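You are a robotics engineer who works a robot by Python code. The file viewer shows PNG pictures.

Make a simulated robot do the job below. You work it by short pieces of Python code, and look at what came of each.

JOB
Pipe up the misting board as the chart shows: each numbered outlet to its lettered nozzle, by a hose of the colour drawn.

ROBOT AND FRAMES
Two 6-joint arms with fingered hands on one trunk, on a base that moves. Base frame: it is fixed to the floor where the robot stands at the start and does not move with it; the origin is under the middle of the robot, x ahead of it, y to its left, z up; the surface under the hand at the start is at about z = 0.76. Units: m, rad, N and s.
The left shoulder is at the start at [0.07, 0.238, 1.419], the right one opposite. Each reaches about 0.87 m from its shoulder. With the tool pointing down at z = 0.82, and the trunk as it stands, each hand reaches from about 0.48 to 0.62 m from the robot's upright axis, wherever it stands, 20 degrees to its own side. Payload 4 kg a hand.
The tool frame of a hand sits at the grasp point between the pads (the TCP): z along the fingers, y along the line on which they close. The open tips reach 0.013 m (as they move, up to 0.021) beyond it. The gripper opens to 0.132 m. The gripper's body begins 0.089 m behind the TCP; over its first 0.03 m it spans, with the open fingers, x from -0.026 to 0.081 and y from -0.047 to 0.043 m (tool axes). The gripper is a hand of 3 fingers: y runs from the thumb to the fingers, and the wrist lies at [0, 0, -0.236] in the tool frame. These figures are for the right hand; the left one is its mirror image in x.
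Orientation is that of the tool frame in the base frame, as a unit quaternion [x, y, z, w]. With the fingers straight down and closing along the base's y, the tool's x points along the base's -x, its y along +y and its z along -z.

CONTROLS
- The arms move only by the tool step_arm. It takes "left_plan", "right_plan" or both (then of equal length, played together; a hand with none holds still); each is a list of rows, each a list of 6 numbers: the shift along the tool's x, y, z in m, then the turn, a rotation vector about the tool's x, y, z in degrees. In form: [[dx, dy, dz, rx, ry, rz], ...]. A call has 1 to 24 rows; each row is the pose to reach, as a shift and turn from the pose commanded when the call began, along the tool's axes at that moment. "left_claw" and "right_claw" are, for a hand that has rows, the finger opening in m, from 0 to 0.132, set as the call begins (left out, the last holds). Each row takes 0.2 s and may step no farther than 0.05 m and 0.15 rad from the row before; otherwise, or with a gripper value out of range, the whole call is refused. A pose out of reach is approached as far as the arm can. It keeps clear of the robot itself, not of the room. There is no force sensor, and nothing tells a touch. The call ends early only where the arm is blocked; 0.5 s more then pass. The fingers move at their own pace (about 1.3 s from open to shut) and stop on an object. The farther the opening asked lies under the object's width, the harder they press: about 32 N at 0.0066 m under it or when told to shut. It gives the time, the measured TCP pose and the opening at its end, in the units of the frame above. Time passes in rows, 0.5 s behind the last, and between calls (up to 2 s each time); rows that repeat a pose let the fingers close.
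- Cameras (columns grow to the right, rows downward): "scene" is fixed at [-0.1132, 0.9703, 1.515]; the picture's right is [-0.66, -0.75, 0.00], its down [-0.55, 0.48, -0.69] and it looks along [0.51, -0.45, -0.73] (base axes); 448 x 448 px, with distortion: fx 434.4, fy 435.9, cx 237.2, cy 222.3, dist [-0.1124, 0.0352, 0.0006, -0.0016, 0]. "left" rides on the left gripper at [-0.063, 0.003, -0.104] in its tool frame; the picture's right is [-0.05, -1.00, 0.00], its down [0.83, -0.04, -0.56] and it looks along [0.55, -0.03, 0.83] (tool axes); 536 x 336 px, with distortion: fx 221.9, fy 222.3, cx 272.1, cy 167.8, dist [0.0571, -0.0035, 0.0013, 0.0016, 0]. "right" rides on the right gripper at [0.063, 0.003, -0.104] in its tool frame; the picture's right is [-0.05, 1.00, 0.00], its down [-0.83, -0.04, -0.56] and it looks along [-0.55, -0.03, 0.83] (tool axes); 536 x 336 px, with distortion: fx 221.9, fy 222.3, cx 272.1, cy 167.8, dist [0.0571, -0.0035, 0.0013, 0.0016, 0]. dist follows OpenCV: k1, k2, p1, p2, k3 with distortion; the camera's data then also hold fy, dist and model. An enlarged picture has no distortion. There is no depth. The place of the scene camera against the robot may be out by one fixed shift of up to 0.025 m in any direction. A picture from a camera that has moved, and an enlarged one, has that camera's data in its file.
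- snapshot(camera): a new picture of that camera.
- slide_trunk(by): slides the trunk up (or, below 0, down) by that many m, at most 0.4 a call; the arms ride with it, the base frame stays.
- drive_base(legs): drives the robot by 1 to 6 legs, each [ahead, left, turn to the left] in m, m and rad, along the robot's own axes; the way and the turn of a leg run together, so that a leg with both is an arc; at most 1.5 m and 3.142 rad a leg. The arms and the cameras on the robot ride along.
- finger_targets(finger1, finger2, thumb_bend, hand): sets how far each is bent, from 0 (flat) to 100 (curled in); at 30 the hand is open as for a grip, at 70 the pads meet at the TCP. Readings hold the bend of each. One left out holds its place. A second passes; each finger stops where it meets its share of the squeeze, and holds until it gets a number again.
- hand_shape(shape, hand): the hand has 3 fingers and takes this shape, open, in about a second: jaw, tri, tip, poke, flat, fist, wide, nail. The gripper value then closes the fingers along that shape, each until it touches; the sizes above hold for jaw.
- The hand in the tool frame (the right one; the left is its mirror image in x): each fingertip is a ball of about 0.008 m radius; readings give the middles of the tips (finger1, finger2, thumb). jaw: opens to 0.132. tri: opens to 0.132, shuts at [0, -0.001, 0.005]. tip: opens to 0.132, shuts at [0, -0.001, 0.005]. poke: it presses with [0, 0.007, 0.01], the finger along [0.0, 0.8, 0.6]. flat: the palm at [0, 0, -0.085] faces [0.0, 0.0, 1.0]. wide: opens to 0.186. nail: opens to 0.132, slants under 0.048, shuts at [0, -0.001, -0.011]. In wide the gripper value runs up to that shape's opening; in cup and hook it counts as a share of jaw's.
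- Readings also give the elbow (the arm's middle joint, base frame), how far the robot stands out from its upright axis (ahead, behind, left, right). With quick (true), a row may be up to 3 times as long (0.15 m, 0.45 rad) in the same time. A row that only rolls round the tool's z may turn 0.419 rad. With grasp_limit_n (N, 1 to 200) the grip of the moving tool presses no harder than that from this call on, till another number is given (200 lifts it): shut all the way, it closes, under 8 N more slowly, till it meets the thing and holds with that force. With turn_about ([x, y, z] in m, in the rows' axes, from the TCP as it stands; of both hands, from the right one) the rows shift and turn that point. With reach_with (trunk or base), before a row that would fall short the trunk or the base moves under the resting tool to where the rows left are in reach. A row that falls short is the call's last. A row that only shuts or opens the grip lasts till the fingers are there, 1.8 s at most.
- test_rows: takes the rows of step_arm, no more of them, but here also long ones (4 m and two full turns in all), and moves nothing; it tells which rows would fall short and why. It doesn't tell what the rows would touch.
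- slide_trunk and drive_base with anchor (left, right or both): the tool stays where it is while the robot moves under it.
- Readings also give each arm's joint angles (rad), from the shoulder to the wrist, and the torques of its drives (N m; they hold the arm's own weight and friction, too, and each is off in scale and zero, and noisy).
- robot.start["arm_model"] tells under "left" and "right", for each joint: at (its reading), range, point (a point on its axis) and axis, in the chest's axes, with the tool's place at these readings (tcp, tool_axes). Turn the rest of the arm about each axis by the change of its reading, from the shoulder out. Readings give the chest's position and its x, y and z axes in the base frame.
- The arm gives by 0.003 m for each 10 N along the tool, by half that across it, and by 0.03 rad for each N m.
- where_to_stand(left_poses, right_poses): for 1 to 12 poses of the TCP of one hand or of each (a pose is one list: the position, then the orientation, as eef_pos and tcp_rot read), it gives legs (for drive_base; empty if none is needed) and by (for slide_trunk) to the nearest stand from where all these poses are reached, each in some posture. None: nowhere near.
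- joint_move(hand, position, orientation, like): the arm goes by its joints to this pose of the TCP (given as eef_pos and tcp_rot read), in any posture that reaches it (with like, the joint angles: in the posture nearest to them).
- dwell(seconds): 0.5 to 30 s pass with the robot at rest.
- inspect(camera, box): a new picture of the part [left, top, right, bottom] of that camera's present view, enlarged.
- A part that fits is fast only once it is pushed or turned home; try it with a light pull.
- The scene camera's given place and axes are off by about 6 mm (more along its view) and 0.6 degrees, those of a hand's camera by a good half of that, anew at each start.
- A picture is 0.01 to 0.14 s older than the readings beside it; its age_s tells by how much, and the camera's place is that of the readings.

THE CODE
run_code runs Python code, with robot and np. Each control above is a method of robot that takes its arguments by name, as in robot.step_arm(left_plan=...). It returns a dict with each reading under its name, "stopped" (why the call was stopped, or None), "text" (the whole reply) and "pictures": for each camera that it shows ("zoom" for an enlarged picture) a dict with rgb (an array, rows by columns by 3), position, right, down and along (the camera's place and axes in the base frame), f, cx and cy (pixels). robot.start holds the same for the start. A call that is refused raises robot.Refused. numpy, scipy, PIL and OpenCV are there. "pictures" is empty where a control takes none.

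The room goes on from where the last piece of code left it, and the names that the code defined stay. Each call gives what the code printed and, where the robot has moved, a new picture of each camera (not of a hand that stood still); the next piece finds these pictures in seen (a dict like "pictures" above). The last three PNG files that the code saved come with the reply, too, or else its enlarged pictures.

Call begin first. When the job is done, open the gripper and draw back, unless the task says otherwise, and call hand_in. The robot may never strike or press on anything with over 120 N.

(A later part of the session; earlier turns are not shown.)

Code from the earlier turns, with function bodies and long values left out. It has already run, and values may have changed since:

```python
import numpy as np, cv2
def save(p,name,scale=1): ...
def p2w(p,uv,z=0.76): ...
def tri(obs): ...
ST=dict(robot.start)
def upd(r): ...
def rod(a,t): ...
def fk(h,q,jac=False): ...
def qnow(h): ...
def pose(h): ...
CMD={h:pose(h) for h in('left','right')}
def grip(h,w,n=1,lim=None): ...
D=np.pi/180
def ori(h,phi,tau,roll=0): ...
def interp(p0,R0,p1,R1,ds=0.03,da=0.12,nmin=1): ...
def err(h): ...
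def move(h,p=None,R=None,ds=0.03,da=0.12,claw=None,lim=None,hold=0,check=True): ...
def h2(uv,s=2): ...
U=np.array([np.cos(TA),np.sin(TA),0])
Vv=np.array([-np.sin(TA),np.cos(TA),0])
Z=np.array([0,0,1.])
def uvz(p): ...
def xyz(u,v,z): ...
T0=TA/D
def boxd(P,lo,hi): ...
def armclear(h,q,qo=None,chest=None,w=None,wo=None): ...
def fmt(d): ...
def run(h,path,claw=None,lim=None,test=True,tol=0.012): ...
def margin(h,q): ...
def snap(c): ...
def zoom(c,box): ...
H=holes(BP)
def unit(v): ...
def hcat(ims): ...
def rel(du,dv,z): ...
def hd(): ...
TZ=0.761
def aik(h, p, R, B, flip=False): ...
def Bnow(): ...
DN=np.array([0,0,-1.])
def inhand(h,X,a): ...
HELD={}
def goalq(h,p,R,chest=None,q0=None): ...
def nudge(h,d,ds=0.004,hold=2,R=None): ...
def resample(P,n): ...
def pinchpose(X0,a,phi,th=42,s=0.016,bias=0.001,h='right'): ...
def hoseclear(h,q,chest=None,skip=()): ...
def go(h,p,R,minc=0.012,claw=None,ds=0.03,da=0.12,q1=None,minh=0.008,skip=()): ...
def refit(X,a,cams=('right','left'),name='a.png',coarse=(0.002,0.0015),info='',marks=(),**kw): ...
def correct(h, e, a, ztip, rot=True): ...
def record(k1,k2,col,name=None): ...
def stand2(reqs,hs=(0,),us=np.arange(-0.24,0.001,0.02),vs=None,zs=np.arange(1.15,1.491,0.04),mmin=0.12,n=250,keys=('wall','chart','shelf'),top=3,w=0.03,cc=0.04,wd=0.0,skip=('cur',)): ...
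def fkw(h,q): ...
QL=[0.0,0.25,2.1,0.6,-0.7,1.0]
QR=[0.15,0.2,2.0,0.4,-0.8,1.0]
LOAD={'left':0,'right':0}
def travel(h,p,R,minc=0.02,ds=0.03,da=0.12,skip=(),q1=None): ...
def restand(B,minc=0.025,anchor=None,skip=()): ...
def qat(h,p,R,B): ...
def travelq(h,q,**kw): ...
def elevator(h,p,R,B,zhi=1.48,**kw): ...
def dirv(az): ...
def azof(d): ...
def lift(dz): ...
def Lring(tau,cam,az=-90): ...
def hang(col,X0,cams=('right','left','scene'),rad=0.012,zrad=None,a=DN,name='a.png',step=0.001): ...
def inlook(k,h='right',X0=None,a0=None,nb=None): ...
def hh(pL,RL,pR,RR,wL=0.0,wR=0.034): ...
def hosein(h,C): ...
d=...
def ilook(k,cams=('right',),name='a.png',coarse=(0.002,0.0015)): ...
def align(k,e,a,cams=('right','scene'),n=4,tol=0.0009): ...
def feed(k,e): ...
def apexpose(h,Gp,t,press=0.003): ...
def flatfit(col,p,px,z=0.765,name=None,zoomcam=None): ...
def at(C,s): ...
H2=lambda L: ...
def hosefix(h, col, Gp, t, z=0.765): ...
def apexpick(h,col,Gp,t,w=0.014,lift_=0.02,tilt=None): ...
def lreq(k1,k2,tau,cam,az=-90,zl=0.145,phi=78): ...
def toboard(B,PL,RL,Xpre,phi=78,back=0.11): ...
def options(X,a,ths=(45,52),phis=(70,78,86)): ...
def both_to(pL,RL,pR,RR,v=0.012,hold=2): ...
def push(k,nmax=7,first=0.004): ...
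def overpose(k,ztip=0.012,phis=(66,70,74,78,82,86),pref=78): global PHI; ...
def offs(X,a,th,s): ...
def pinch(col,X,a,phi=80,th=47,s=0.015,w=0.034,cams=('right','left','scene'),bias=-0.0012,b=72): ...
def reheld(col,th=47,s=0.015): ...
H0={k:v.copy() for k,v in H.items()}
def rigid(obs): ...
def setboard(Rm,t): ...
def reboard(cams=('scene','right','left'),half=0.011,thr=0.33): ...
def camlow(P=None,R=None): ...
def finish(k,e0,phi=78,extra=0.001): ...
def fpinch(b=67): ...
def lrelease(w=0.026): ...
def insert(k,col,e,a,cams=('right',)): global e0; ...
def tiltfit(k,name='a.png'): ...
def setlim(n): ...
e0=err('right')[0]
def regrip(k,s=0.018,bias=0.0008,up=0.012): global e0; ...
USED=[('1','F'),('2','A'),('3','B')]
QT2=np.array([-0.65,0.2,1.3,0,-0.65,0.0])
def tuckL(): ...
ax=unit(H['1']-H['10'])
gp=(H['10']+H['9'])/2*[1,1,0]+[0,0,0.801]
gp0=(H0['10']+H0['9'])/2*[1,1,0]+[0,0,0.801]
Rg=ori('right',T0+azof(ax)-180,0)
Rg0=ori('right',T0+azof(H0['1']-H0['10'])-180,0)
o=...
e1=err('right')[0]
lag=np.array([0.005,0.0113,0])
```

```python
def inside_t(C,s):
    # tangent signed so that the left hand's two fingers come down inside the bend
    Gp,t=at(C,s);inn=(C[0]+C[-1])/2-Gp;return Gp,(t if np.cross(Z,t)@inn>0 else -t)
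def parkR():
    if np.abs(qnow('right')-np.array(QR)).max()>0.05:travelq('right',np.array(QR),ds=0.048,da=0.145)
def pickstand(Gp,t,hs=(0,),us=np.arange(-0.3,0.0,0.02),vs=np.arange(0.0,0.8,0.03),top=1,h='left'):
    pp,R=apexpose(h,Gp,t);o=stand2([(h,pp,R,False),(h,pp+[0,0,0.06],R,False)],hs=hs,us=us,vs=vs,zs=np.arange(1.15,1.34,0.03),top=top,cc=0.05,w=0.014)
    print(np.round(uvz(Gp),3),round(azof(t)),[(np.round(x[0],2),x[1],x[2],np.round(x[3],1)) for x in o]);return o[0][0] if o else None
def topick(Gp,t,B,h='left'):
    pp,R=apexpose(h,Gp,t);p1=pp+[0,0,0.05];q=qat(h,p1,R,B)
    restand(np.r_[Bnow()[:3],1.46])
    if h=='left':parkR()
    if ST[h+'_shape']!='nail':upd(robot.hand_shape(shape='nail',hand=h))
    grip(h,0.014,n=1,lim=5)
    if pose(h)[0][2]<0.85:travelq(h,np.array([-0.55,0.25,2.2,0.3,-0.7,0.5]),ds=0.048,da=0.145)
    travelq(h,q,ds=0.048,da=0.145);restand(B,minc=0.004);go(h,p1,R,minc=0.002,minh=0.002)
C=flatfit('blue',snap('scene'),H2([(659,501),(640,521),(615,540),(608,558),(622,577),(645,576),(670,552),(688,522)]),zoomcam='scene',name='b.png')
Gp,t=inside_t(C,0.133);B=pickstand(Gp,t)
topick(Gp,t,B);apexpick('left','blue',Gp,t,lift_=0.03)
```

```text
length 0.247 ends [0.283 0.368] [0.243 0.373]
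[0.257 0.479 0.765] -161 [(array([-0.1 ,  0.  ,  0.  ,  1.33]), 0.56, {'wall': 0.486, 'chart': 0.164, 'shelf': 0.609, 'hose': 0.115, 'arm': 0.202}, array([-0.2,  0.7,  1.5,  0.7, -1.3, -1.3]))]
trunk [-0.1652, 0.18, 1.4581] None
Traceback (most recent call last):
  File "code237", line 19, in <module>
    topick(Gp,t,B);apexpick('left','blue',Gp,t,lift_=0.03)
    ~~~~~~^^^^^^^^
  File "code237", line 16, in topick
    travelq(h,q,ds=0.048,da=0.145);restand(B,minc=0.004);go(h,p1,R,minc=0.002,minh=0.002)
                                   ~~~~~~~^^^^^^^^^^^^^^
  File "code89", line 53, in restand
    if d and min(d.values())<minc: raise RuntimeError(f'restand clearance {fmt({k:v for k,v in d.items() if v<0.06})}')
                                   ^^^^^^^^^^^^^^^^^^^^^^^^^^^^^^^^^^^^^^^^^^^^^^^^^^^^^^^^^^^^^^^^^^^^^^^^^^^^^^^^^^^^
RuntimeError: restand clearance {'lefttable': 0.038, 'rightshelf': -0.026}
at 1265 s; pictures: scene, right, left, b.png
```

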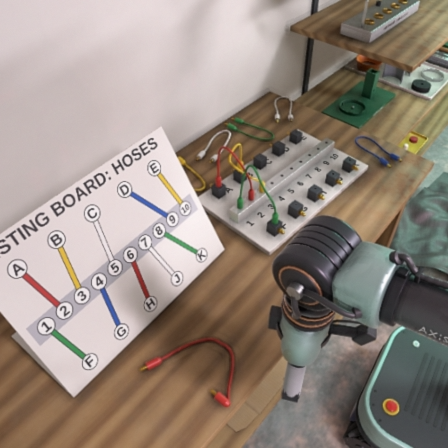

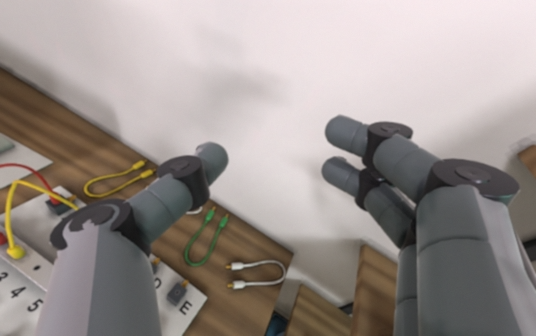

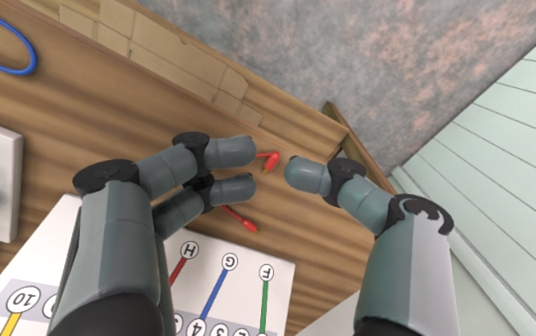

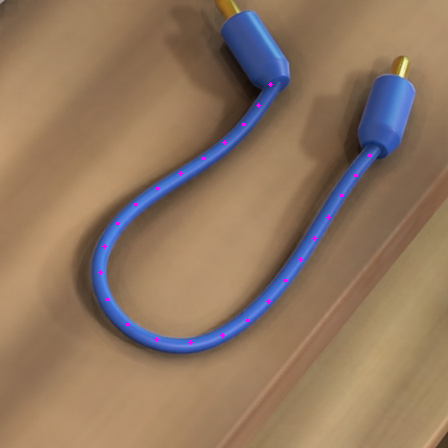

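```python
B=pickstand(Gp,t,us=np.arange(-0.28,-0.19,0.02),vs=np.arange(0.18,0.4,0.03))
topick(Gp,t,B);apexpick('left','blue',Gp,t,lift_=0.03)
```

```text
[0.257 0.479 0.765] -161 [(array([-0.28,  0.18,  0.  ,  1.33]), 0.32, {'wall': 0.486, 'chart': 0.164, 'shelf': 0.609, 'hose': 0.114, 'arm': 0.193}, array([ 0.4,  0.1,  1.1,  0.1, -1.5, -1.3]))]
base [-0.2836  0.1786  0.0079] None
trunk [-0.3009, 0.1357, 1.3303] None
fix [ 1.1 -2.   0. ] err [0.8 0.8 0.9] [0.769  0.7683 0.7691]
[  5.2 -11.    5.5 -10.6 -13.9 -11.2]
at 1281 s; pictures: scene, right, left, a.png
```

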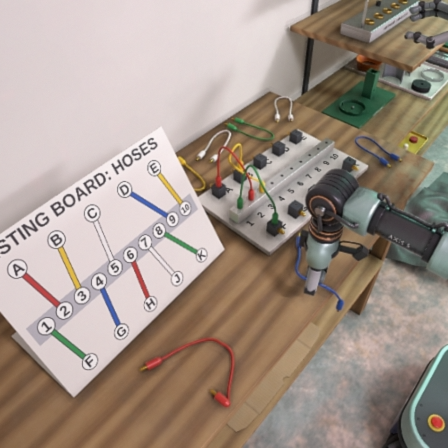

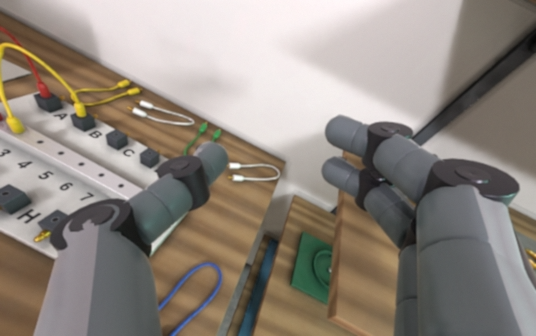

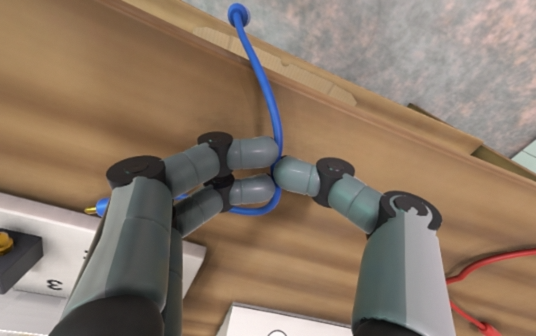

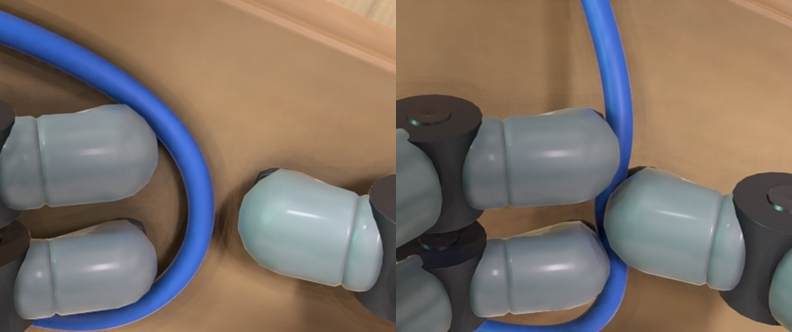

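```python
def boardstand(k1,k2,cam,tau=36,az=-85):
    vm=uvz(H[k1])[1];o=stand2(lreq(k1,k2,tau,cam,az),hs=(0,5,10,15),us=np.arange(-0.24,-0.01,0.02),vs=np.arange(max(0,vm-0.2),vm+0.1,0.01),top=1,mmin=0.08,cc=0.03);print([(np.round(x[0],2),x[1],x[2]) for x in o]);return o[0][0]
lift(0.07);lift(0.08);LOAD['left']=0.17
Bb=boardstand('4','G',-1);m=uvz((H['4']+H['G'])/2)
toboard(Bb,xyz(m[0],m[1]-0.025,1.0),Lring(36,-1,-85),xyz(m[0]+0.04,m[1]-0.025,0.85))
```

```text
[(array([-0.22,  0.31,  5.  ,  1.15]), 0.22, {'wall': 0.269, 'chart': 0.139, 'shelf': 0.247, 'hose': 0.012, 'arm': 0.123})]
base [-0.2184  0.311   5.2791] None
trunk [-0.2573, 0.2769, 1.1527] None
[0.4459 0.3003 0.9989] [0.4668 0.1941 0.8722]
at 1313 s; pictures: scene, right, left
```

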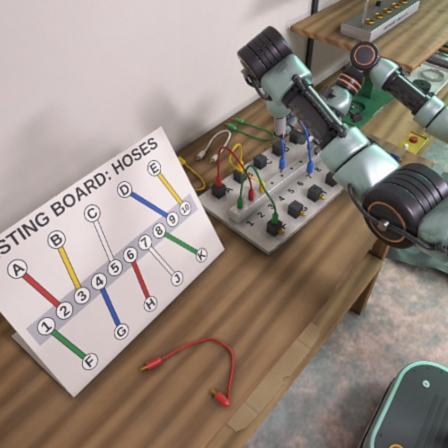

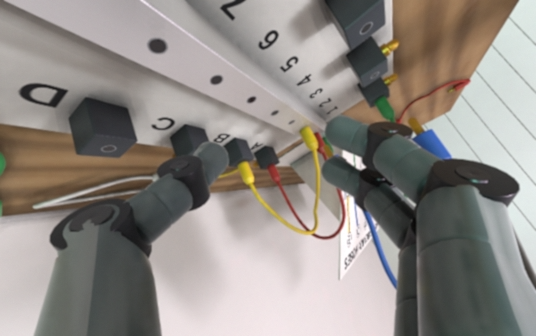

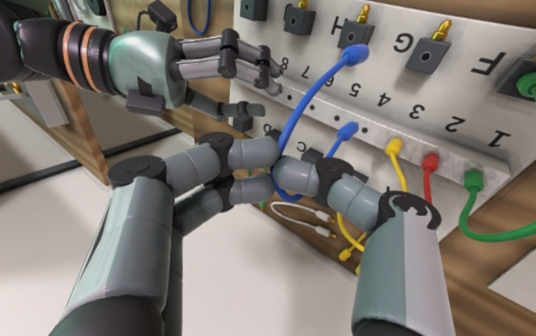

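```python
def locate(col,obs,cams=('left','scene')):
    c,r=tri([(seen[cm] if isinstance(cm,str) else cm,uv) for cm,uv in obs]);X,a=hang(col,c+0.012*DN,cams=cams,rad=0.007,name=None);return X,a
def insert(k,col,e,a,cams=('right',)):
    global e0
    e,a,ok=align(k,e,a,cams)
    if not ok:return False
    e0=err('right')[0];fz,a=feed(k,e)
    if not(fz<0.0118 and np.linalg.norm(a[:2])<0.15):return False
    nudge('right',np.r_[a[:2]*0.01,-max(0.002,fz-0.0045)],ds=0.002,hold=1);fz,a,im=inlook(k);save(im,'a.png')
    if fz>0.009 or np.linalg.norm(a[:2])>0.2:return False
    X,a=regrip(k,up=0.002)
    if np.linalg.norm(a[:2])>0.17 or np.linalg.norm((X-H[k])[:2])>0.003:return False
    fz=push(k,nmax=5,first=0.006);print('camlow',round(camlow(),3));return fz<0.0012
X,a=locate('blue',[('left',(347,131)),('scene',(282,163))]);options(X,a,(47,),(78,84))
X,a=pinch('blue',X,a,phi=80,b=67,bias=0.0)
X,a=reheld('blue');pR,RR=overpose('4');PLn=CMD['left'][0]
both_to(PLn+(H['4']+[0,0,0.012]-X)*[0.5,0.8,0.85],CMD['left'][1],pR,RR);X,a=reheld('blue');print(uvz(pose('left')[0]),round(hoseclear('left',qnow('left')),3))
e,a=ilook('4',('right',),name='a.png')
```

```text
plug [0.4689 0.3054 0.8626] [-0.008 -0.003 -1.   ] 1.63 ([(40, 44), (51, 57)], [[-0.1, 0.7]])
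rel L [ 0.023  0.005 -0.136]
47 {78: (0.021, 0.38), 84: (0.023, 0.36)}
plug [0.4681 0.3064 0.8627] [ 0.003 -0.    -1.   ] 1.46 ([(51, 52), (27, 30), (52, 57)], [[-0.8, 0.9], [-0.9, 0.2]])
plug [0.4668 0.3064 0.8623] [ 0.007  0.013 -1.   ] 1.86 ([(52, 57)], [])
fwd/along/side [-1.3  1.1 -2.6] by first fit [-0.9  0.7 -1.3]
plug [0.4713 0.3032 0.8604] [-0.096 -0.026 -0.995] 0.86 ([(47, 47)], [])
held [-0.2  1.  -1.9] angle 49 [  3.9  24.6 -18.5]
plug [0.4713 0.3033 0.8604] [-0.095 -0.024 -0.995] 1.71 ([(47, 47)], [])
held [-0.2  1.  -1.9] angle 49 [  3.9  24.6 -18.5]
phi 78 margin 0.34
pair 0.017 plug [0.4906 0.3124 0.8338] [ 0.035  0.018 -0.999] 1.62 ([(40, 41)], [])
held [-0.1 -0.   0. ] angle 48 [  5.   24.6 -17.2]
[0.4535 0.3071 0.9636] 0.052
tip-hole mm [ 2.73  2.12 13.19] axis [ 0.034  0.017 -0.999] [(40, 41)] [[0.74, 0.5, 1.0]]
at 1322 s; pictures: scene, right, left, b.png, a.png
```

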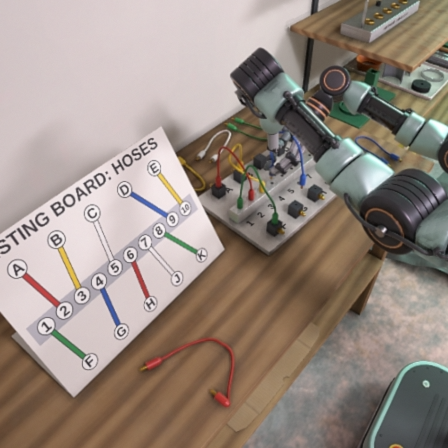

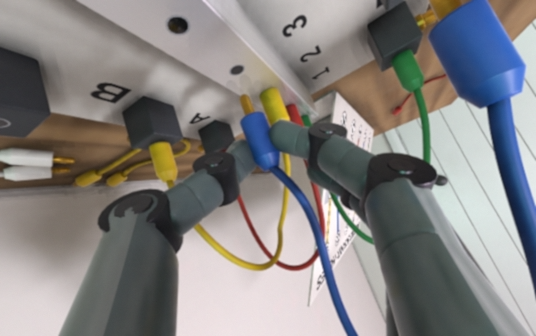

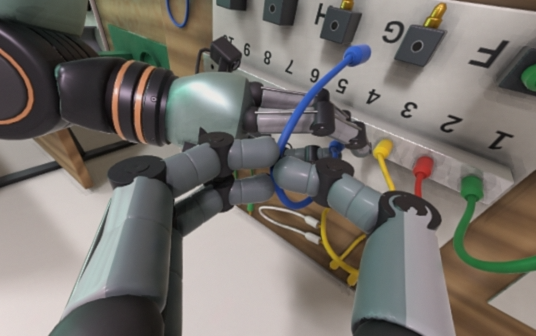

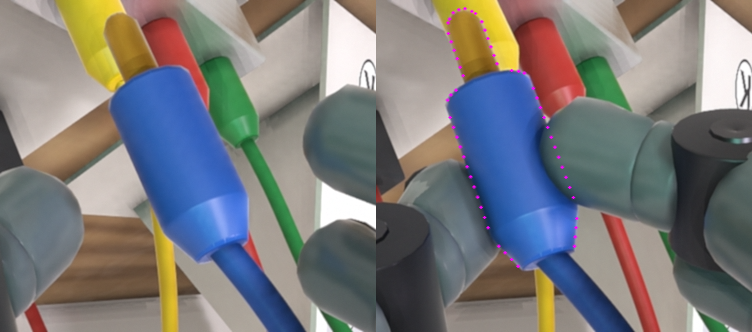

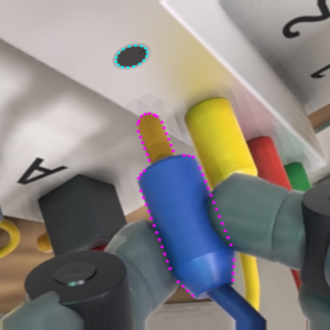

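```python
def ldown(dz):
    if not LOAD['left'] or dz<=0:return
    P,R=CMD['left'];c=hh(P-[0,0,dz],R,*CMD['right'],wR=0.03)
    if c<0.008:dz=max(0,dz-(0.008-c))
    nudge('left',[0,0,-dz],ds=0.006,hold=0)
def insert(k,col,e,a,cams=('right',),dl=0.011):
    global e0
    correct('right',e,a,0.004);ldown(dl);e,a=ilook(k,cams,name='b.png');e,a,ok=align(k,e,a,cams)
    if not ok:return False
    e0=err('right')[0];fz,a=feed(k,e);ldown(dl)
    if not(fz<0.0118 and np.linalg.norm(a[:2])<0.15):return False
    nudge('right',np.r_[a[:2]*0.01,-max(0.002,fz-0.0045)],ds=0.002,hold=1);fz,a,im=inlook(k);save(im,'a.png')
    if fz>0.009 or np.linalg.norm(a[:2])>0.2:return False
    X,a=regrip(k,up=0.002)
    if np.linalg.norm(a[:2])>0.17 or np.linalg.norm((X-H[k])[:2])>0.003:return False
    fz=push(k,nmax=5,first=0.006);print('camlow',round(camlow(),3));return fz<0.0012
ok=insert('4','blue',e,a);print(ok)
if ok:ff=finish('4',e0,phi=PHI,extra=0)
```

```text
tip-hole mm [0.51 0.02 4.  ] axis [ 0.001 -0.001 -1.   ] [(38, 41)] [[0.7, 1.1, 1.0]]
face 10.7 off 0.4 axis [0.12 0.08] [(24, 25)] 5 slip -3.8 err [ 0.9  1.  -1.4] tq [17.3  1.6  1.3  3.5]
face 6.9 off 0.2 axis [0.02 0.12] [(23, 23)] 5 slip -5.0 err [-0.5  1.7 -1.2] tq [17.3  2.3  0.8  3.7]
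face [-0.8 -0.4  5.8] [ 0.02  0.14 -0.99] [(38, 38)] 0.8
offs [-3.2 -2.1  4.3]
plug [0.4887 0.3099 0.8132] [ 0.02   0.145 -0.989] ([(38, 38)], []) 
offs [0.3 1.3 0.5]
face [-0.4 -0.7  5.9] [ 0.01  0.1  -0.99] [(24, 25)] 0.3
held [ 0.8  0.9 -0.1] [ 10.4  -1.8 -12.1]
6: face 6.4 off 0.1 axis [0.02 0.12] [(24, 24)] 5 slip 0.2 err [0.3 0.  3.5] tq [16.   1.8  1.   2. ]
9: face 5.3 off 0.1 axis [0.01 0.08] [(24, 24)] 5 slip -0.3 err [ 1.9 -0.6  4.8] tq [14.3  1.5  1.   0.9]
12: face 4.3 off 0.0 axis [0.01 0.05] [(23, 24)] 5 slip -1.8 err [ 2.3 -0.   5.1] tq [11.8  1.3  1.2  0.7]
15: face -0.1 off 0.1 axis [-0.02  0.  ] [(22, 22)] 5 slip -1.8 err [ 1.8 -0.1  4.2] tq [13.1  1.7  1.4  2.1]
camlow 0.833
True
pull face 0.1 off 0.2 axis [-0.02  0.01] [(24, 24)] 5 slip 1.3 err [-0.3 -0.4 -5.5] tq [26.4 -0.6  1.2  7.8]
rise 0.004
free face 0.9 off 0.0 axis [0.04 0.08] [(38, 38)] 5 slip 32.5 err [-0.   0.2 -1. ] tq [18.8  2.2  1.4  4.3]
at 1348 s; pictures: scene, right, left, b.png, a.png
```

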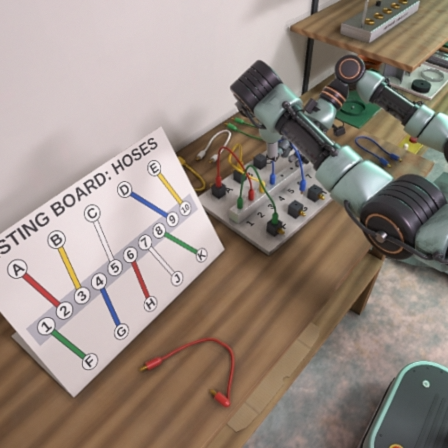

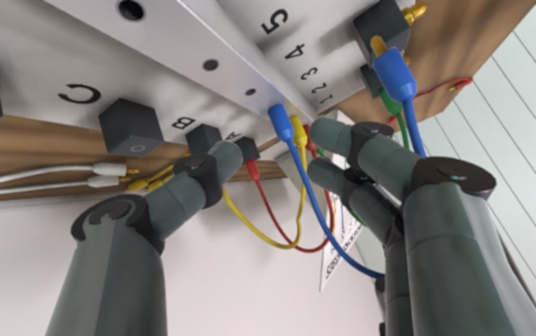

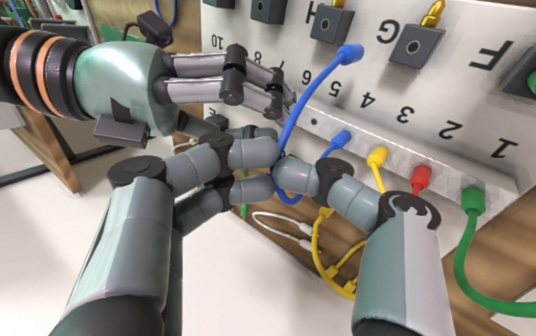

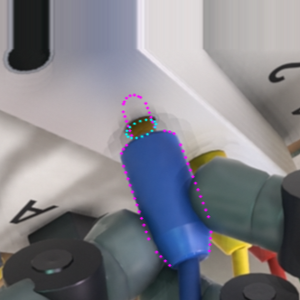

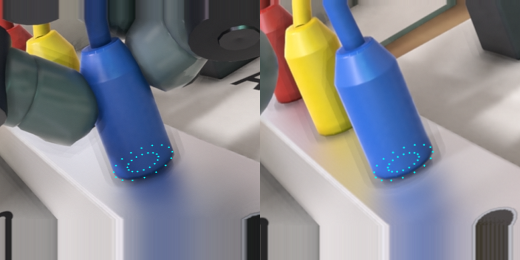

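```python
def finish(k,e0,phi=78,extra=0):
    ims=[];up=max(0.003,err('right')[0][2]-e0[2]+0.002);nudge('right',[0,0,up+0.0025],ds=0.003,hold=2);print('pull',end=' ');fp,a,im=inlook(k,X0=H[k],a0=DN);ims.append(im)
    nudge('right',[0,0,-0.002],ds=0.002,hold=0);grip('right',0.034,n=3,lim=14);f=dirv(phi)
    dz=max(0.004,0.819-camlow());nudge('right',[0,0,dz],ds=0.005,hold=1)
    nudge('right',-0.025*f+[0,0,0.008],ds=0.01,hold=1);assert np.linalg.norm(err('right')[0]-e0)<0.0045,'held back'
    nudge('right',-0.035*f+[0,0,0.012],ds=0.015,hold=2)
    print('free',end=' ');ff,a,im=inlook(k,X0=H[k],a0=DN);ims.append(im);save(hcat(ims),'a.png');USED.append((k,));return ff
def second(k,col,X,a,cam,phi=80):
    f=dirv(phi);d=(X-CMD['right'][0])@f
    if d<0.06:nudge('right',-(0.06-d)*f,ds=0.02,hold=0)
    X,a=pinch(col,X,a,phi=phi,b=67,bias=0.0,cams=('right','left'))
    lrelease();P=CMD['left'][0];travel('left',P+xyz(-0.03,0.08,0.07),Lring(55,cam,-75),ds=0.04)
    X,a=reheld(col);pR,RR=overpose(k,0.013);P=CMD['right'][0]
    if P[2]<pR[2]-0.003:move('right',np.r_[P[:2],pR[2]],ds=0.008,check=False)
    move('right',pR,RR,ds=0.01,hold=2,check=False);X,a=reheld(col);return ilook(k,('right',),name='a.png')
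X,a=locate('blue',[('left',(350,53)),('right',(396,75))],cams=('left','right','scene'));options(X,a,(47,),(78,84))
e,a=second('G','blue',X,a,-1)
```

```text
plug [0.4109 0.2974 0.8233] [ 0.002  0.004 -1.   ] 1.59 ([(26, 33), (52, 57), (51, 57)], [[-0.8, -0.2], [-0.7, 0.2]])
rel L [-0.044 -0.008 -0.119]
47 {78: (0.052, 0.34), 84: (0.05, 0.3)}
plug [0.4112 0.2984 0.8243] [ 0.004  0.01  -1.   ] 1.54 ([(53, 53), (28, 31)], [[-0.2, -0.7]])
plug [0.4102 0.2989 0.8224] [ 0.002  0.002 -1.   ] 1.85 ([(57, 57)], [])
fwd/along/side [ 1.5  1.9 -2. ] by first fit [ 1.1  0.  -1. ]
plug [0.4094 0.2965 0.8218] [-0.178 -0.084 -0.98 ] 1.19 ([(46, 46)], [])
held [ 1.4  2.2 -1.2] angle 55 [ 10.1  24.5 -14.7]
plug [0.411  0.2962 0.8213] [-0.093 -0.101 -0.991] 1.46 ([(46, 47)], [])
held [ 1.   2.1 -0.9] angle 54 [ 10.2  24.5 -14.8]
phi 78 margin 0.41
plug [0.402  0.3368 0.8354] [-0.005  0.011 -1.   ] 1.7 ([(43, 45)], [])
held [1.4 0.9 0.2] angle 54 [ 10.2  24.5 -14.8]
tip-hole mm [ 0.54  1.74 14.55] axis [-0.005  0.012 -1.   ] [(44, 45)] [[0.46, 0.7, 1.0]]
at 1361 s; pictures: scene, right, left, b.png, a.png
```

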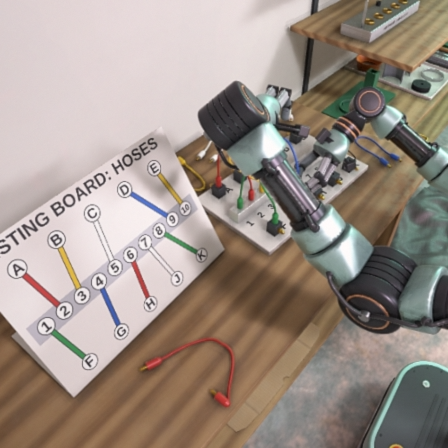

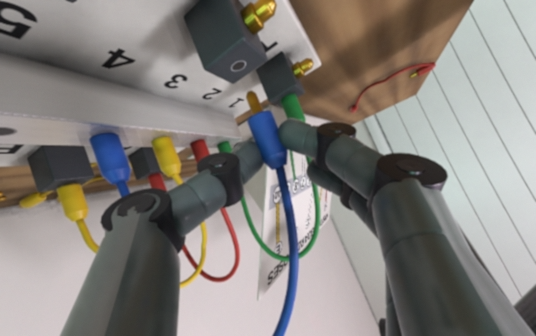

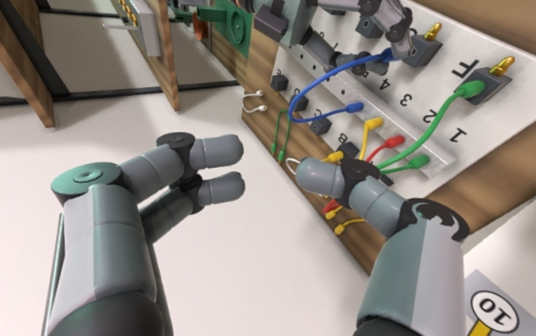

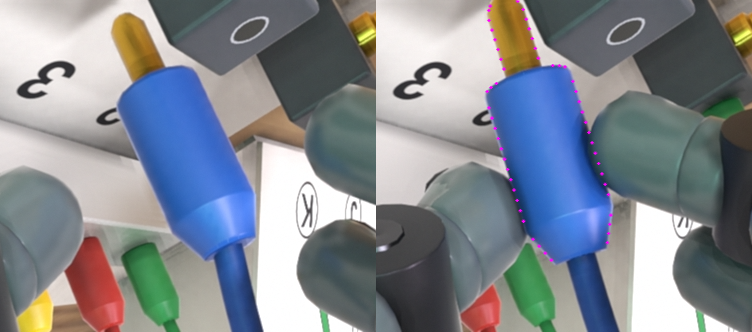

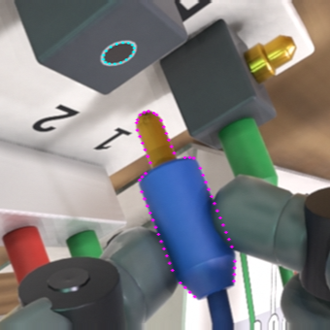

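```python
def regrip(k,s=0.018,bias=0.0008,up=0.002):
    global e0
    nudge('right',[0,0,0.002],hold=0);grip('right',0.032,n=3,lim=18)
    pp,R=pinchpose(H[k]+[0,0,0.006],DN,T0+PHI,46,s,bias);pp=pp-err('right')[0]
    if LOAD['left'] and hh(*CMD['left'],pp,R,wR=0.032)<0.004:pp,R=CMD['right'][0]+[0,0,up],CMD['right'][1]
    move('right',pp,R,ds=0.004,da=0.05,hold=3,check=False)
    X,a=tiltfit(k,'b.png');f=dirv(PHI);sd=np.cross(DN,f)
    for i in range(2):
        o=offs(X,a,47,s);print('offs',np.round(np.array(o)*1000,1))
        if abs(o[0]-bias)<0.0011 and abs(o[1])<0.002 and abs(o[2])<0.002:break
        nudge('right',f*(o[0]-bias)+a*o[1]+sd*o[2],ds=0.003,hold=3);X,a=refit(X,a,('right',),name=None,parts='bcr')
    grip('right',0.0,n=3,lim=18);X,a=tiltfit(k,'b.png');HELD['right']=inhand('right',X,a);e0=err('right')[0]
    print('held',np.round(np.array(offs(X,a,47,s))*1000,1),np.round(np.array(ST['right_fingertips'])[:,1]*1000,1));return X,a
print(camlow())
ok=insert('G','blue',e,a);print(ok)
if ok:
    ff=finish('G',e0,phi=PHI);nudge('right',-0.04*dirv(PHI)+[0,0,0.03],ds=0.02,hold=1);record('4','G','blue')
```

```text
0.8482132711855248
tip-hole mm [ 0.28 -0.06  4.33] axis [ 0.     0.003 -1.   ] [(46, 46)] [[0.34, 1.3, 1.0]]
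face 8.1 off 0.4 axis [-0.09 -0.22] [(22, 26)] H slip -2.7 err [-0.3  0.5 -1.4] tq [13.2  0.7  0.9  3.6]
False
at 1364 s; pictures: scene, right, b.png, a.png
```

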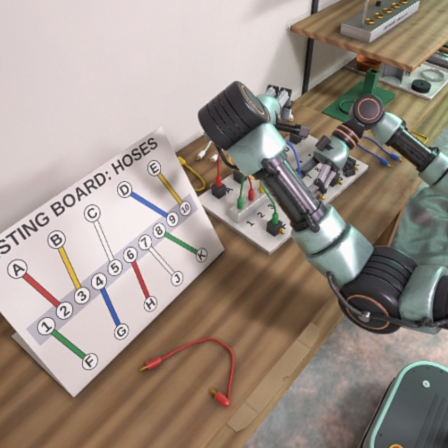

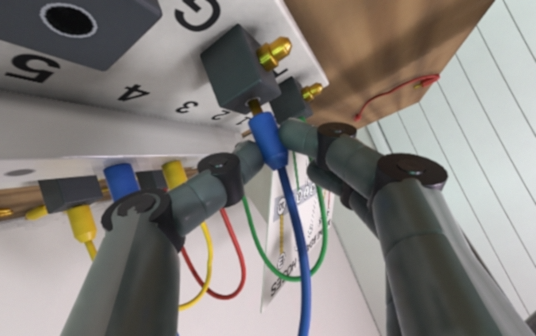

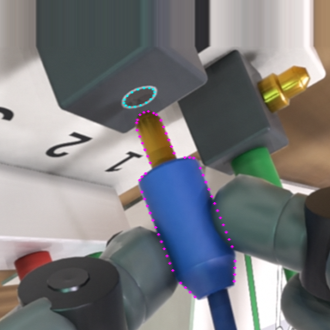

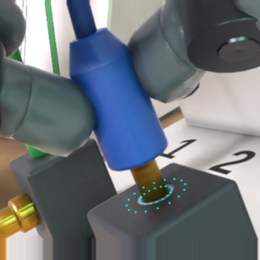

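```python
def insert2(k,fz):
    nudge('right',[0,0,-max(0.002,fz-0.0045)],ds=0.002,hold=1);fz,a,im=inlook(k);save(im,'a.png')
    if fz>0.009 or np.linalg.norm(a[:2])>0.3:return False
    X,a=regrip(k)
    if np.linalg.norm(a[:2])>0.2 or np.linalg.norm((X-H[k])[:2])>0.003:return False
    fz=push(k,nmax=5,first=0.006);print('camlow',round(camlow(),3));return fz<0.0012
def insert(k,col,e,a,cams=('right',),dl=0.011):
    global e0
    correct('right',e,a,0.004);ldown(dl);e,a=ilook(k,cams,name='b.png');e,a,ok=align(k,e,a,cams)
    if not ok:return False
    e0=err('right')[0];fz,a=feed(k,e);ldown(dl)
    if not(fz<0.0118 and np.linalg.norm(a[:2])<0.3):return False
    return insert2(k,fz)
ok=insert2('G',0.0085);print(ok)
if ok:
    ff=finish('G',e0,phi=PHI);nudge('right',-0.04*dirv(PHI)+[0,0,0.03],ds=0.02,hold=1);record('4','G','blue')
```

```text
face 4.8 off 0.1 axis [-0.08 -0.2 ] [(22, 25)] H slip -1.0 err [-0.4  0.9  0.2] tq [12.5  1.5  1.2  3. ]
face [-0.2 -1.   6.1] [ 0.04  0.08 -1.  ] [(38, 38)] 0.5
offs [-2.1 -1.3  0.2]
plug [0.4009 0.3353 0.8133] [ 0.065  0.142 -0.988] ([(36, 38)], []) 
offs [ 0.2 -0.  -3.8]
plug [0.4017 0.3336 0.8123] [ 0.053  0.091 -0.994] ([(37, 38)], []) 
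face [-0.7 -1.4  4.9] [ 0.05  0.01 -1.  ] [(24, 24)] 1.4
held [3.  1.3 0.8] [  9.7   4.5 -13.2]
6: face 5.4 off 0.1 axis [ 0.04 -0.01] [(19, 19)] H slip -2.7 err [ 2.  -0.1  0.8] tq [12.1  0.3  0.8  1.3]
9: face 5.5 off 0.1 axis [0.06 0.03] [(16, 16)] H slip -3.9 err [ 0.9 -1.4  3.1] tq [ 9.4 -0.1  0.8  0.9]
12: face 3.9 off 0.0 axis [0.04 0.02] [(19, 19)] H slip -2.5 err [ 0.6 -0.8  5.7] tq [ 8.8  1.1  1.1 -0.2]
15: face 0.1 off 0.2 axis [0.05 0.04] [(22, 22)] H slip -4.4 err [1.8 0.2 4. ] tq [8.9 0.1 1.1 0.7]
camlow 0.838
True
pull face -0.3 off 0.2 axis [0.02 0.02] [(18, 18)] H slip -3.5 err [ 0.4 -0.9 -6. ] tq [17.9 -2.9  1.1  6.7]
free face 0.6 off 0.2 axis [0.07 0.12] [(38, 38)] 5 slip 23.3 err [-1.   0.5 -2.2] tq [15.   1.8  1.2  4. ]
arch top [0.4454 0.3107 0.9361] 123.5
at 1384 s; pictures: scene, right, b.png, a.png
```

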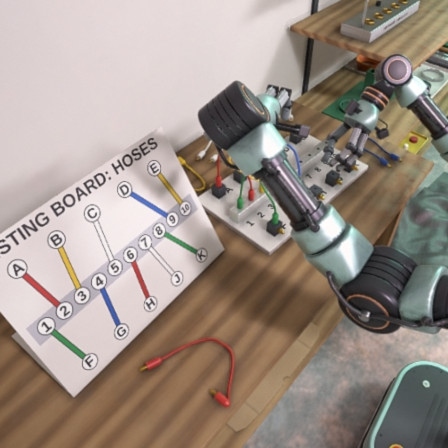

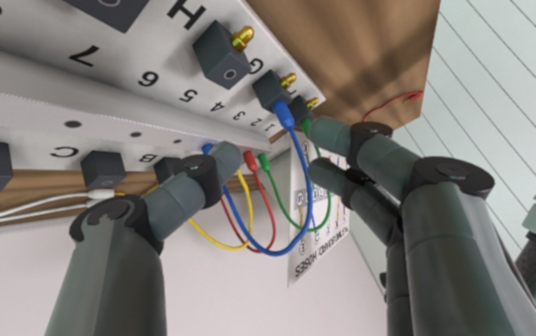

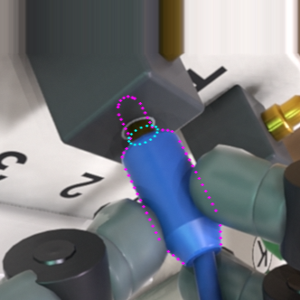

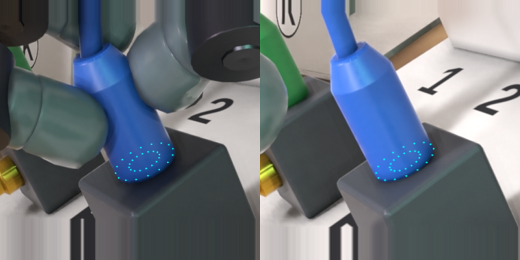

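```python
USED=[('1','F'),('2','A'),('3','B'),('4','G')]
PS=snap('scene')
def rough(px): return resample(np.array([p2w(PS,h2(q),0.765) for q in px]),25)
CW1=rough([(409,303),(420,287),(435,270),(450,262),(460,267),(458,280),(446,296),(433,310)])
CW2=rough([(555,229),(551,210),(553,198),(566,194),(580,198),(583,212),(582,228)])
CG2=rough([(468,255),(490,266),(515,276),(537,278),(547,271),(538,262),(512,253),(487,245)])
CB2=rough([(762,318),(740,302),(720,290),(712,280),(722,273),(745,281),(765,298),(783,311)])
for nm,c in(('W1',CW1),('W2',CW2),('G2',CG2),('B2',CB2)):print(nm,round(np.linalg.norm(np.diff(c,axis=0),axis=1).sum(),3),[np.round(uvz(x)[:2],3).tolist() for x in c[::6]])
for s in(0.108,0.135):
    Gp,t=inside_t(CW1,s);pickstand(Gp,t,hs=(-90,-75,-60,-45,-30,-15),us=np.arange(-0.16,0,0.02),vs=np.arange(0.0,0.7,0.04),top=2)
```

```text
W1 0.241 [[0.739, 0.285], [0.757, 0.227], [0.753, 0.174], [0.717, 0.216], [0.703, 0.276]]
W2 0.23 [[0.694, 0.003], [0.733, -0.041], [0.742, -0.092], [0.696, -0.075], [0.663, -0.027]]
G2 0.251 [[0.751, 0.144], [0.688, 0.142], [0.638, 0.115], [0.684, 0.094], [0.746, 0.105]]
B2 0.242 [[0.344, -0.007], [0.404, -0.022], [0.439, -0.058], [0.386, -0.062], [0.329, -0.041]]
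[0.761 0.181 0.765] 66 [(array([ -0.02,   0.52, -90.  ,   1.15]), 0.14, {'wall': -0.016, 'chart': 0.081, 'shelf': 0.286, 'hose': 0.045, 'arm': 0.045}, array([ 0.4,  1.1,  0.6,  1. , -1.5, -2.8]))]
[0.738 0.178 0.765] -40 [(array([ -0.08,   0.12, -60.  ,   1.21]), 0.24, {'wall': 0.002, 'chart': 0.217, 'shelf': 0.282, 'hose': 0.068, 'arm': 0.068}, array([ 0.3,  1. ,  0.7,  1. , -1.4,  1.2])), (array([ -0.06,   0.36, -75.  ,   1.21]), 0.23, {'wall': 0.002, 'chart': 0.128, 'shelf': 0.283, 'hose': 0.054, 'arm': 0.054}, array([ 0.4,  1. ,  0.7,  0.9, -1.4,  1.5]))]
at 1384 s; pictures: none, as the robot has not moved
```

```python
PITCH=0
def apexpose(h,Gp,t,press=0.003):
    az=np.arctan2(t[1],t[0])/D;R=ori(h,az,0);c=Gp.copy();c[2]=TZ+0.0095-press
    if PITCH:R=rod(np.cross(Z,t)*np.sign(t@U),-PITCH*D)@R
    return c+0.011*R[:,2],R
def parkL():
    if pose('left')[0][2]<0.8:travelq('left',np.array([-0.55,0.25,2.2,0.3,-0.7,0.5]),ds=0.048,da=0.145)
    travelq('left',np.array(QL),ds=0.048,da=0.145)
def topick(Gp,t,B,h='left',above=0.05):
    pp,R=apexpose(h,Gp,t);p1=pp+[0,0,above];B=np.array(B,float)
    restand(np.r_[Bnow()[:3],1.46],minc=0.0);parkR();parkL()
    if ST[h+'_shape']!='nail':upd(robot.hand_shape(shape='nail',hand=h))
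    grip(h,0.014,n=1,lim=5);restand(np.r_[B[:3],1.46])
    travelq(h,qat(h,p1,R,np.r_[Bnow()[:3],B[3]]),ds=0.048,da=0.145);restand(np.r_[Bnow()[:3],B[3]],minc=0.004);go(h,p1,R,minc=0.002,minh=0.002);move(h,hold=2)
PITCH=5;Gp,t=inside_t(CW1,0.135);print(uvz(apexpose('left',Gp,t)[1][:,2]))
B=pickstand(Gp,t,hs=(-60,),us=np.arange(-0.16,0,0.02),vs=np.arange(0.12,0.3,0.02))
topick(Gp,t,B);print(fmt(armclear('left',qnow('left'))))
```

```text
[ 0.0665 -0.0563 -0.9962]
[0.738 0.178 0.765] -40 [(array([ -0.08,   0.16, -60.  ,   1.21]), 0.27, {'wall': 0.008, 'chart': 0.185, 'shelf': 0.291, 'hose': 0.05, 'arm': 0.05}, array([ 0.2,  1. ,  0.9,  1. , -1.3,  1.3]))]
trunk [-0.2571, 0.2774, 1.4539] None
Traceback (most recent call last):
  File "code246", line 17, in <module>
    topick(Gp,t,B);print(fmt(armclear('left',qnow('left'))))
    ~~~~~~^^^^^^^^
  File "code246", line 13, in topick
    grip(h,0.014,n=1,lim=5);restand(np.r_[B[:3],1.46])
                            ~~~~~~~^^^^^^^^^^^^^^^^^^^
  File "code89", line 53, in restand
    if d and min(d.values())<minc: raise RuntimeError(f'restand clearance {fmt({k:v for k,v in d.items() if v<0.06})}')
                                   ^^^^^^^^^^^^^^^^^^^^^^^^^^^^^^^^^^^^^^^^^^^^^^^^^^^^^^^^^^^^^^^^^^^^^^^^^^^^^^^^^^^^
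RuntimeError: restand clearance {'leftshelf': -0.009, 'rightshelf': 0.047}
at 1401 s; pictures: scene, right, left
```

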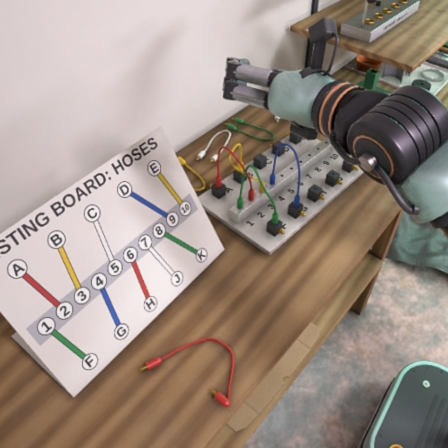

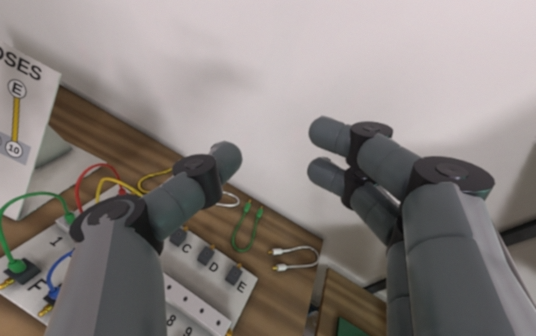

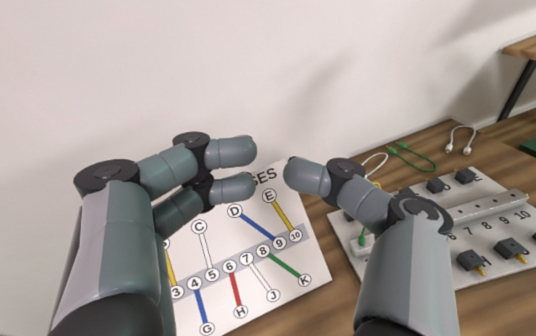

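```python
def carryL():
    q=aik('left',rel(0.47,0.42,ST['chest position'][2]-0.2),ori('left',hd()+10,35),Bnow())[0][0];q[5]=np.clip(qnow('left')[5],-2.2,2.2);travelq('left',q,ds=0.045,da=0.14)
def topick(Gp,t,B,h='left',above=0.05):
    pp,R=apexpose(h,Gp,t);p1=pp+[0,0,above];B=np.array(B,float)
    restand(np.r_[Bnow()[:3],1.46],minc=0.0);parkR()
    if pose('left')[0][2]<0.8:parkL()
    carryL()
    if ST[h+'_shape']!='nail':upd(robot.hand_shape(shape='nail',hand=h))
    grip(h,0.014,n=1,lim=5);restand(np.r_[B[:3],1.46])
    travelq(h,qat(h,p1,R,np.r_[Bnow()[:3],B[3]]),ds=0.048,da=0.145);restand(np.r_[Bnow()[:3],B[3]],minc=0.004);go(h,p1,R,minc=0.002,minh=0.002);move(h,hold=2)
PITCH=4;Gp,t=inside_t(CW1,0.144)
B=pickstand(Gp,t,hs=(-60,),us=np.arange(-0.16,0,0.02),vs=np.arange(0.16,0.3,0.02))
topick(Gp,t,B);print(fmt(armclear('left',qnow('left'))))
```

```text
[0.733 0.185 0.765] -53 [(array([ -0.08,   0.16, -60.  ,   1.24]), 0.26, {'wall': 0.021, 'chart': 0.198, 'shelf': 0.288, 'hose': 0.071, 'arm': 0.071}, array([ 0.3,  1. ,  0.7,  1. , -1.3,  1. ]))]
base [ -0.1558   0.2785 -17.009 ] stopped in leg 1: the robot was blocked (the scanner: something stands in an arm's way); the commanded pose is now the measured one
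Traceback (most recent call last):
  File "code247", line 13, in <module>
    topick(Gp,t,B);print(fmt(armclear('left',qnow('left'))))
    ~~~~~~^^^^^^^^
  File "code247", line 10, in topick
    travelq(h,qat(h,p1,R,np.r_[Bnow()[:3],B[3]]),ds=0.048,da=0.145);restand(np.r_[Bnow()[:3],B[3]],minc=0.004);go(h,p1,R,minc=0.002,minh=0.002);move(h,hold=2)
              ~~~^^^^^^^^^^^^^^^^^^^^^^^^^^^^^^^
  File "code90", line 4, in qat
    if m[0]<0.02: raise RuntimeError(f'out of reach {q[0]} {m[0]:.2f}')
                  ^^^^^^^^^^^^^^^^^^^^^^^^^^^^^^^^^^^^^^^^^^^^^^^^^^^^^
RuntimeError: out of reach [ 1.2301 -0.0917  0.1897  0.0052 -1.3611  1.0333] -9.00
at 1412 s; pictures: scene, right, left
```

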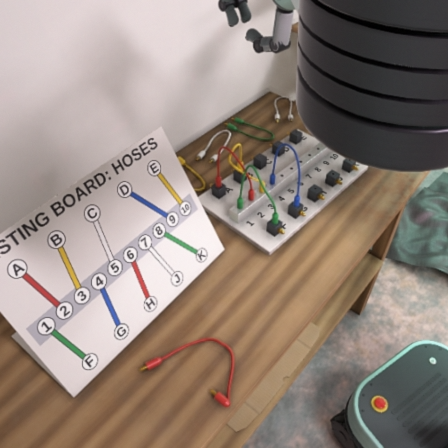

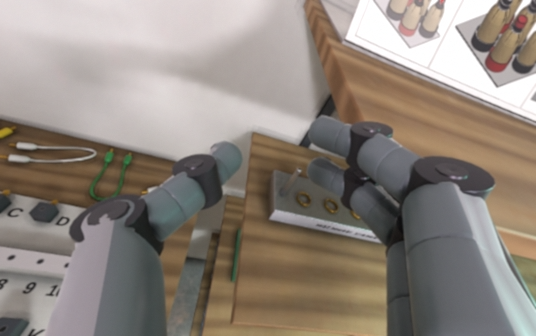

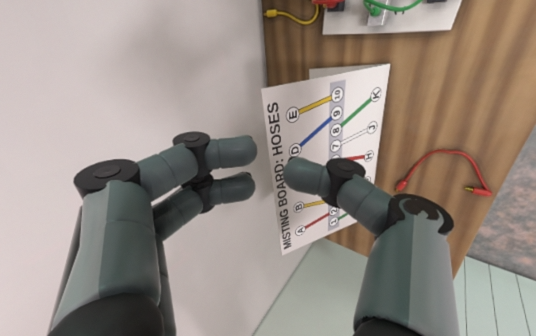

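```python
print(uvz(pose('right')[0]),np.round(uvz(err('right')[0]),4),ST['right_joint torques'])
def envclear(P,r):
    Q=np.stack([P@U,P@Vv,P[:,2]],1)
    d=dict(table=boxd(Q,np.array([0.215,-1.2,0]),np.array([0.8,1.2,0.76]))-r,
      board=boxd(Q,np.array([0.36,0.04,0.76]),np.array([0.62,0.46,0.803]))-r, wall=0.808-Q[:,0]-r,
      shelf=boxd(Q,np.array([0.42,-1.2,0.76]),np.array([0.82,-0.17,1.9]))-r)
    a=np.array([0.445,0.76]);b=np.array([0.612,1.025]);t=np.clip(((Q[:,[0,2]]-a)@(b-a))/((b-a)@(b-a)),0,1)
    d2=np.linalg.norm(Q[:,[0,2]]-a-t[:,None]*(b-a),axis=1);dv=np.maximum(np.maximum(0.515-Q[:,1],Q[:,1]-0.95),0)
    d['chart']=np.minimum(np.hypot(d2,dv)-0.004,boxd(Q,np.array([0.5,0.595,0.76]),np.array([0.62,0.61,0.9])))-r
    return {k:float(v.min()) for k,v in d.items()}
print(fmt(armclear('right',qnow('right'))))
QM=np.array([-0.55,0.25,2.2,0.3,-0.7,0.5]);print([np.round(uvz(fkw('right',qnow('right')+(QM-qnow('right'))*t_)[0]),3) for t_ in(0.1,0.3,0.6,1)])
save(zoom('right',[280,0,536,170]),'a.png')
```

```text
[ 0.4046 -0.1312  1.2418] [0. 0. 0.] [10.98, 4.62, 0.96, 4.86, -0.06, 0.93, -0.05]
{'table': 0.432, 'board': 0.433, 'wall': 0.393, 'shelf': 0.012, 'chart': 0.666, 'other': 0.507}
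[array([ 0.383, -0.13 ,  1.216]), array([ 0.346, -0.121,  1.164]), array([ 0.284, -0.103,  1.098]), array([ 0.191, -0.074,  1.03 ])]
at 1412 s; pictures: a.png
```

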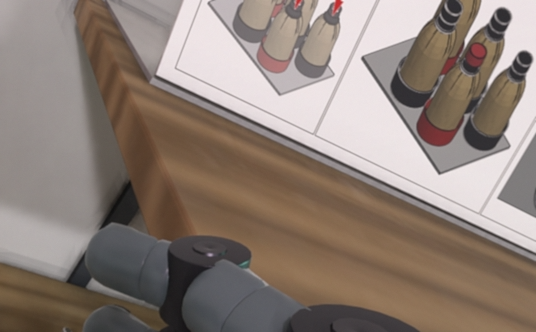

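```python
QR0=np.array(QR);QRc=np.array([-0.3,0.2,2.35,0.3,-0.75,0.5]);print(np.round(fk('right',QRc)[0],3),margin('right',QRc))
QR=QRc.tolist();parkR();print(uvz(pose('right')[0]))
restand(np.r_[B[:3],1.46])
pp,R=apexpose('left',Gp,t);p1=pp+[0,0,0.05]
travelq('left',qat('left',p1,R,np.r_[Bnow()[:3],B[3]]),ds=0.048,da=0.145);restand(np.r_[Bnow()[:3],B[3]],minc=0.004);go('left',p1,R,minc=0.002,minh=0.002);move('left',hold=2);print(fmt(armclear('left',qnow('left'))))
```

```text
[ 0.517 -0.215 -0.259] 0.1632699999999998
[ 0.2765 -0.0814  1.2   ]
base [ -0.0777   0.1632 -59.9808] None
trunk [-0.0961, 0.1473, 1.2406] None
{'table': 0.036, 'board': 0.074, 'wall': 0.02, 'shelf': 0.289, 'chart': 0.194, 'other': 0.528}
at 1425 s; pictures: scene, right, left
```

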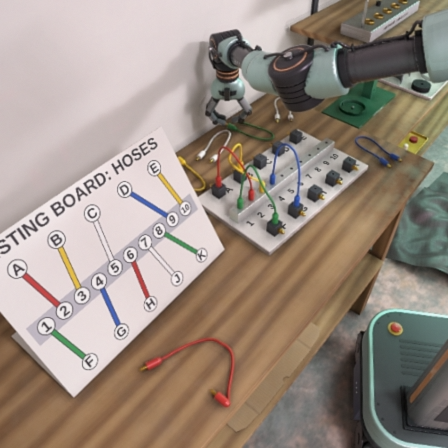

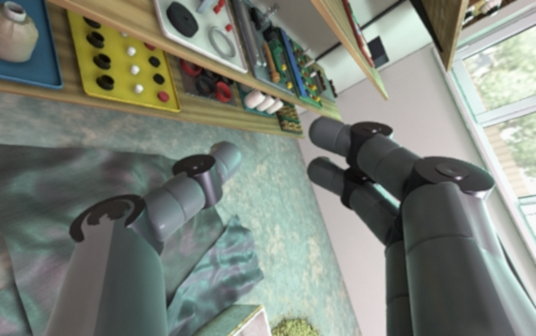

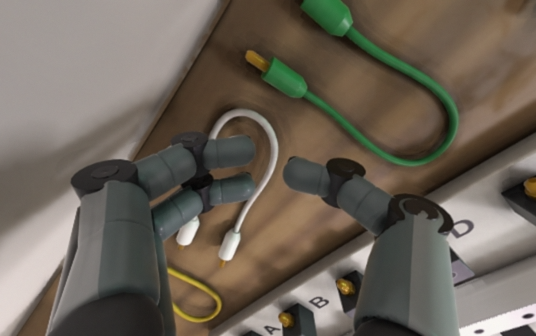

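```python
p=seen['left']
C=flatfit('white',p,[(236,230),(250,203),(268,175),(275,148),(266,123),(245,112),(225,117),(212,135),(203,170),(193,215)],name=None)
Gp,t=inside_t(C,0.106);print(uvz(Gp),azof(t));pp,R=apexpose('left',Gp,t);print(aik('left',pp,R,Bnow())[1],fmt(armclear('left',goalq('left',pp,R))))
assert armclear('left',goalq('left',pp,R))['wall']>0.012
apexpick('left','white',Gp,t,lift_=0.03)
```

```text
length 0.232 ends [0.698 0.277] [0.737 0.286]
[0.7385 0.1834 0.765 ] -14.70040876524655
[0.2686] {'table': -0.008, 'board': 0.09, 'wall': -0.008, 'shelf': 0.291, 'chart': 0.217, 'other': 0.516}
Traceback (most recent call last):
  File "code250", line 4, in <module>
    assert armclear('left',goalq('left',pp,R))['wall']>0.012
           ^^^^^^^^^^^^^^^^^^^^^^^^^^^^^^^^^^^^^^^^^^^^^^^^^
AssertionError
at 1425 s; pictures: none, as the robot has not moved
```

```python
best=None
for s in(0.1,0.096,0.092,0.088):
    Gp,t=inside_t(C,s);pp,R=apexpose('left',Gp,t);c=armclear('left',goalq('left',pp,R))['wall'];print(s,np.round(uvz(Gp),3),round(azof(t)),round(c,3))
    if best is None and c>0.012:best=(Gp,t)
Gp,t=best;apexpick('left','white',Gp,t,lift_=0.03)
```

```text
0.1 [0.733 0.186 0.765] -29 0.003
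0.096 [0.73  0.188 0.765] -34 0.01
0.092 [0.727 0.19  0.765] -42 0.018
0.088 [0.724 0.193 0.765] -49 0.025
fix [-1.1 -1.6  0. ] err [-0.4  0.1  2.3] [0.7708 0.7692 0.7714]
[  3.  -11.1   3.5 -12.3  -9.  -12.1]
at 1432 s; pictures: scene, left, a.png
```

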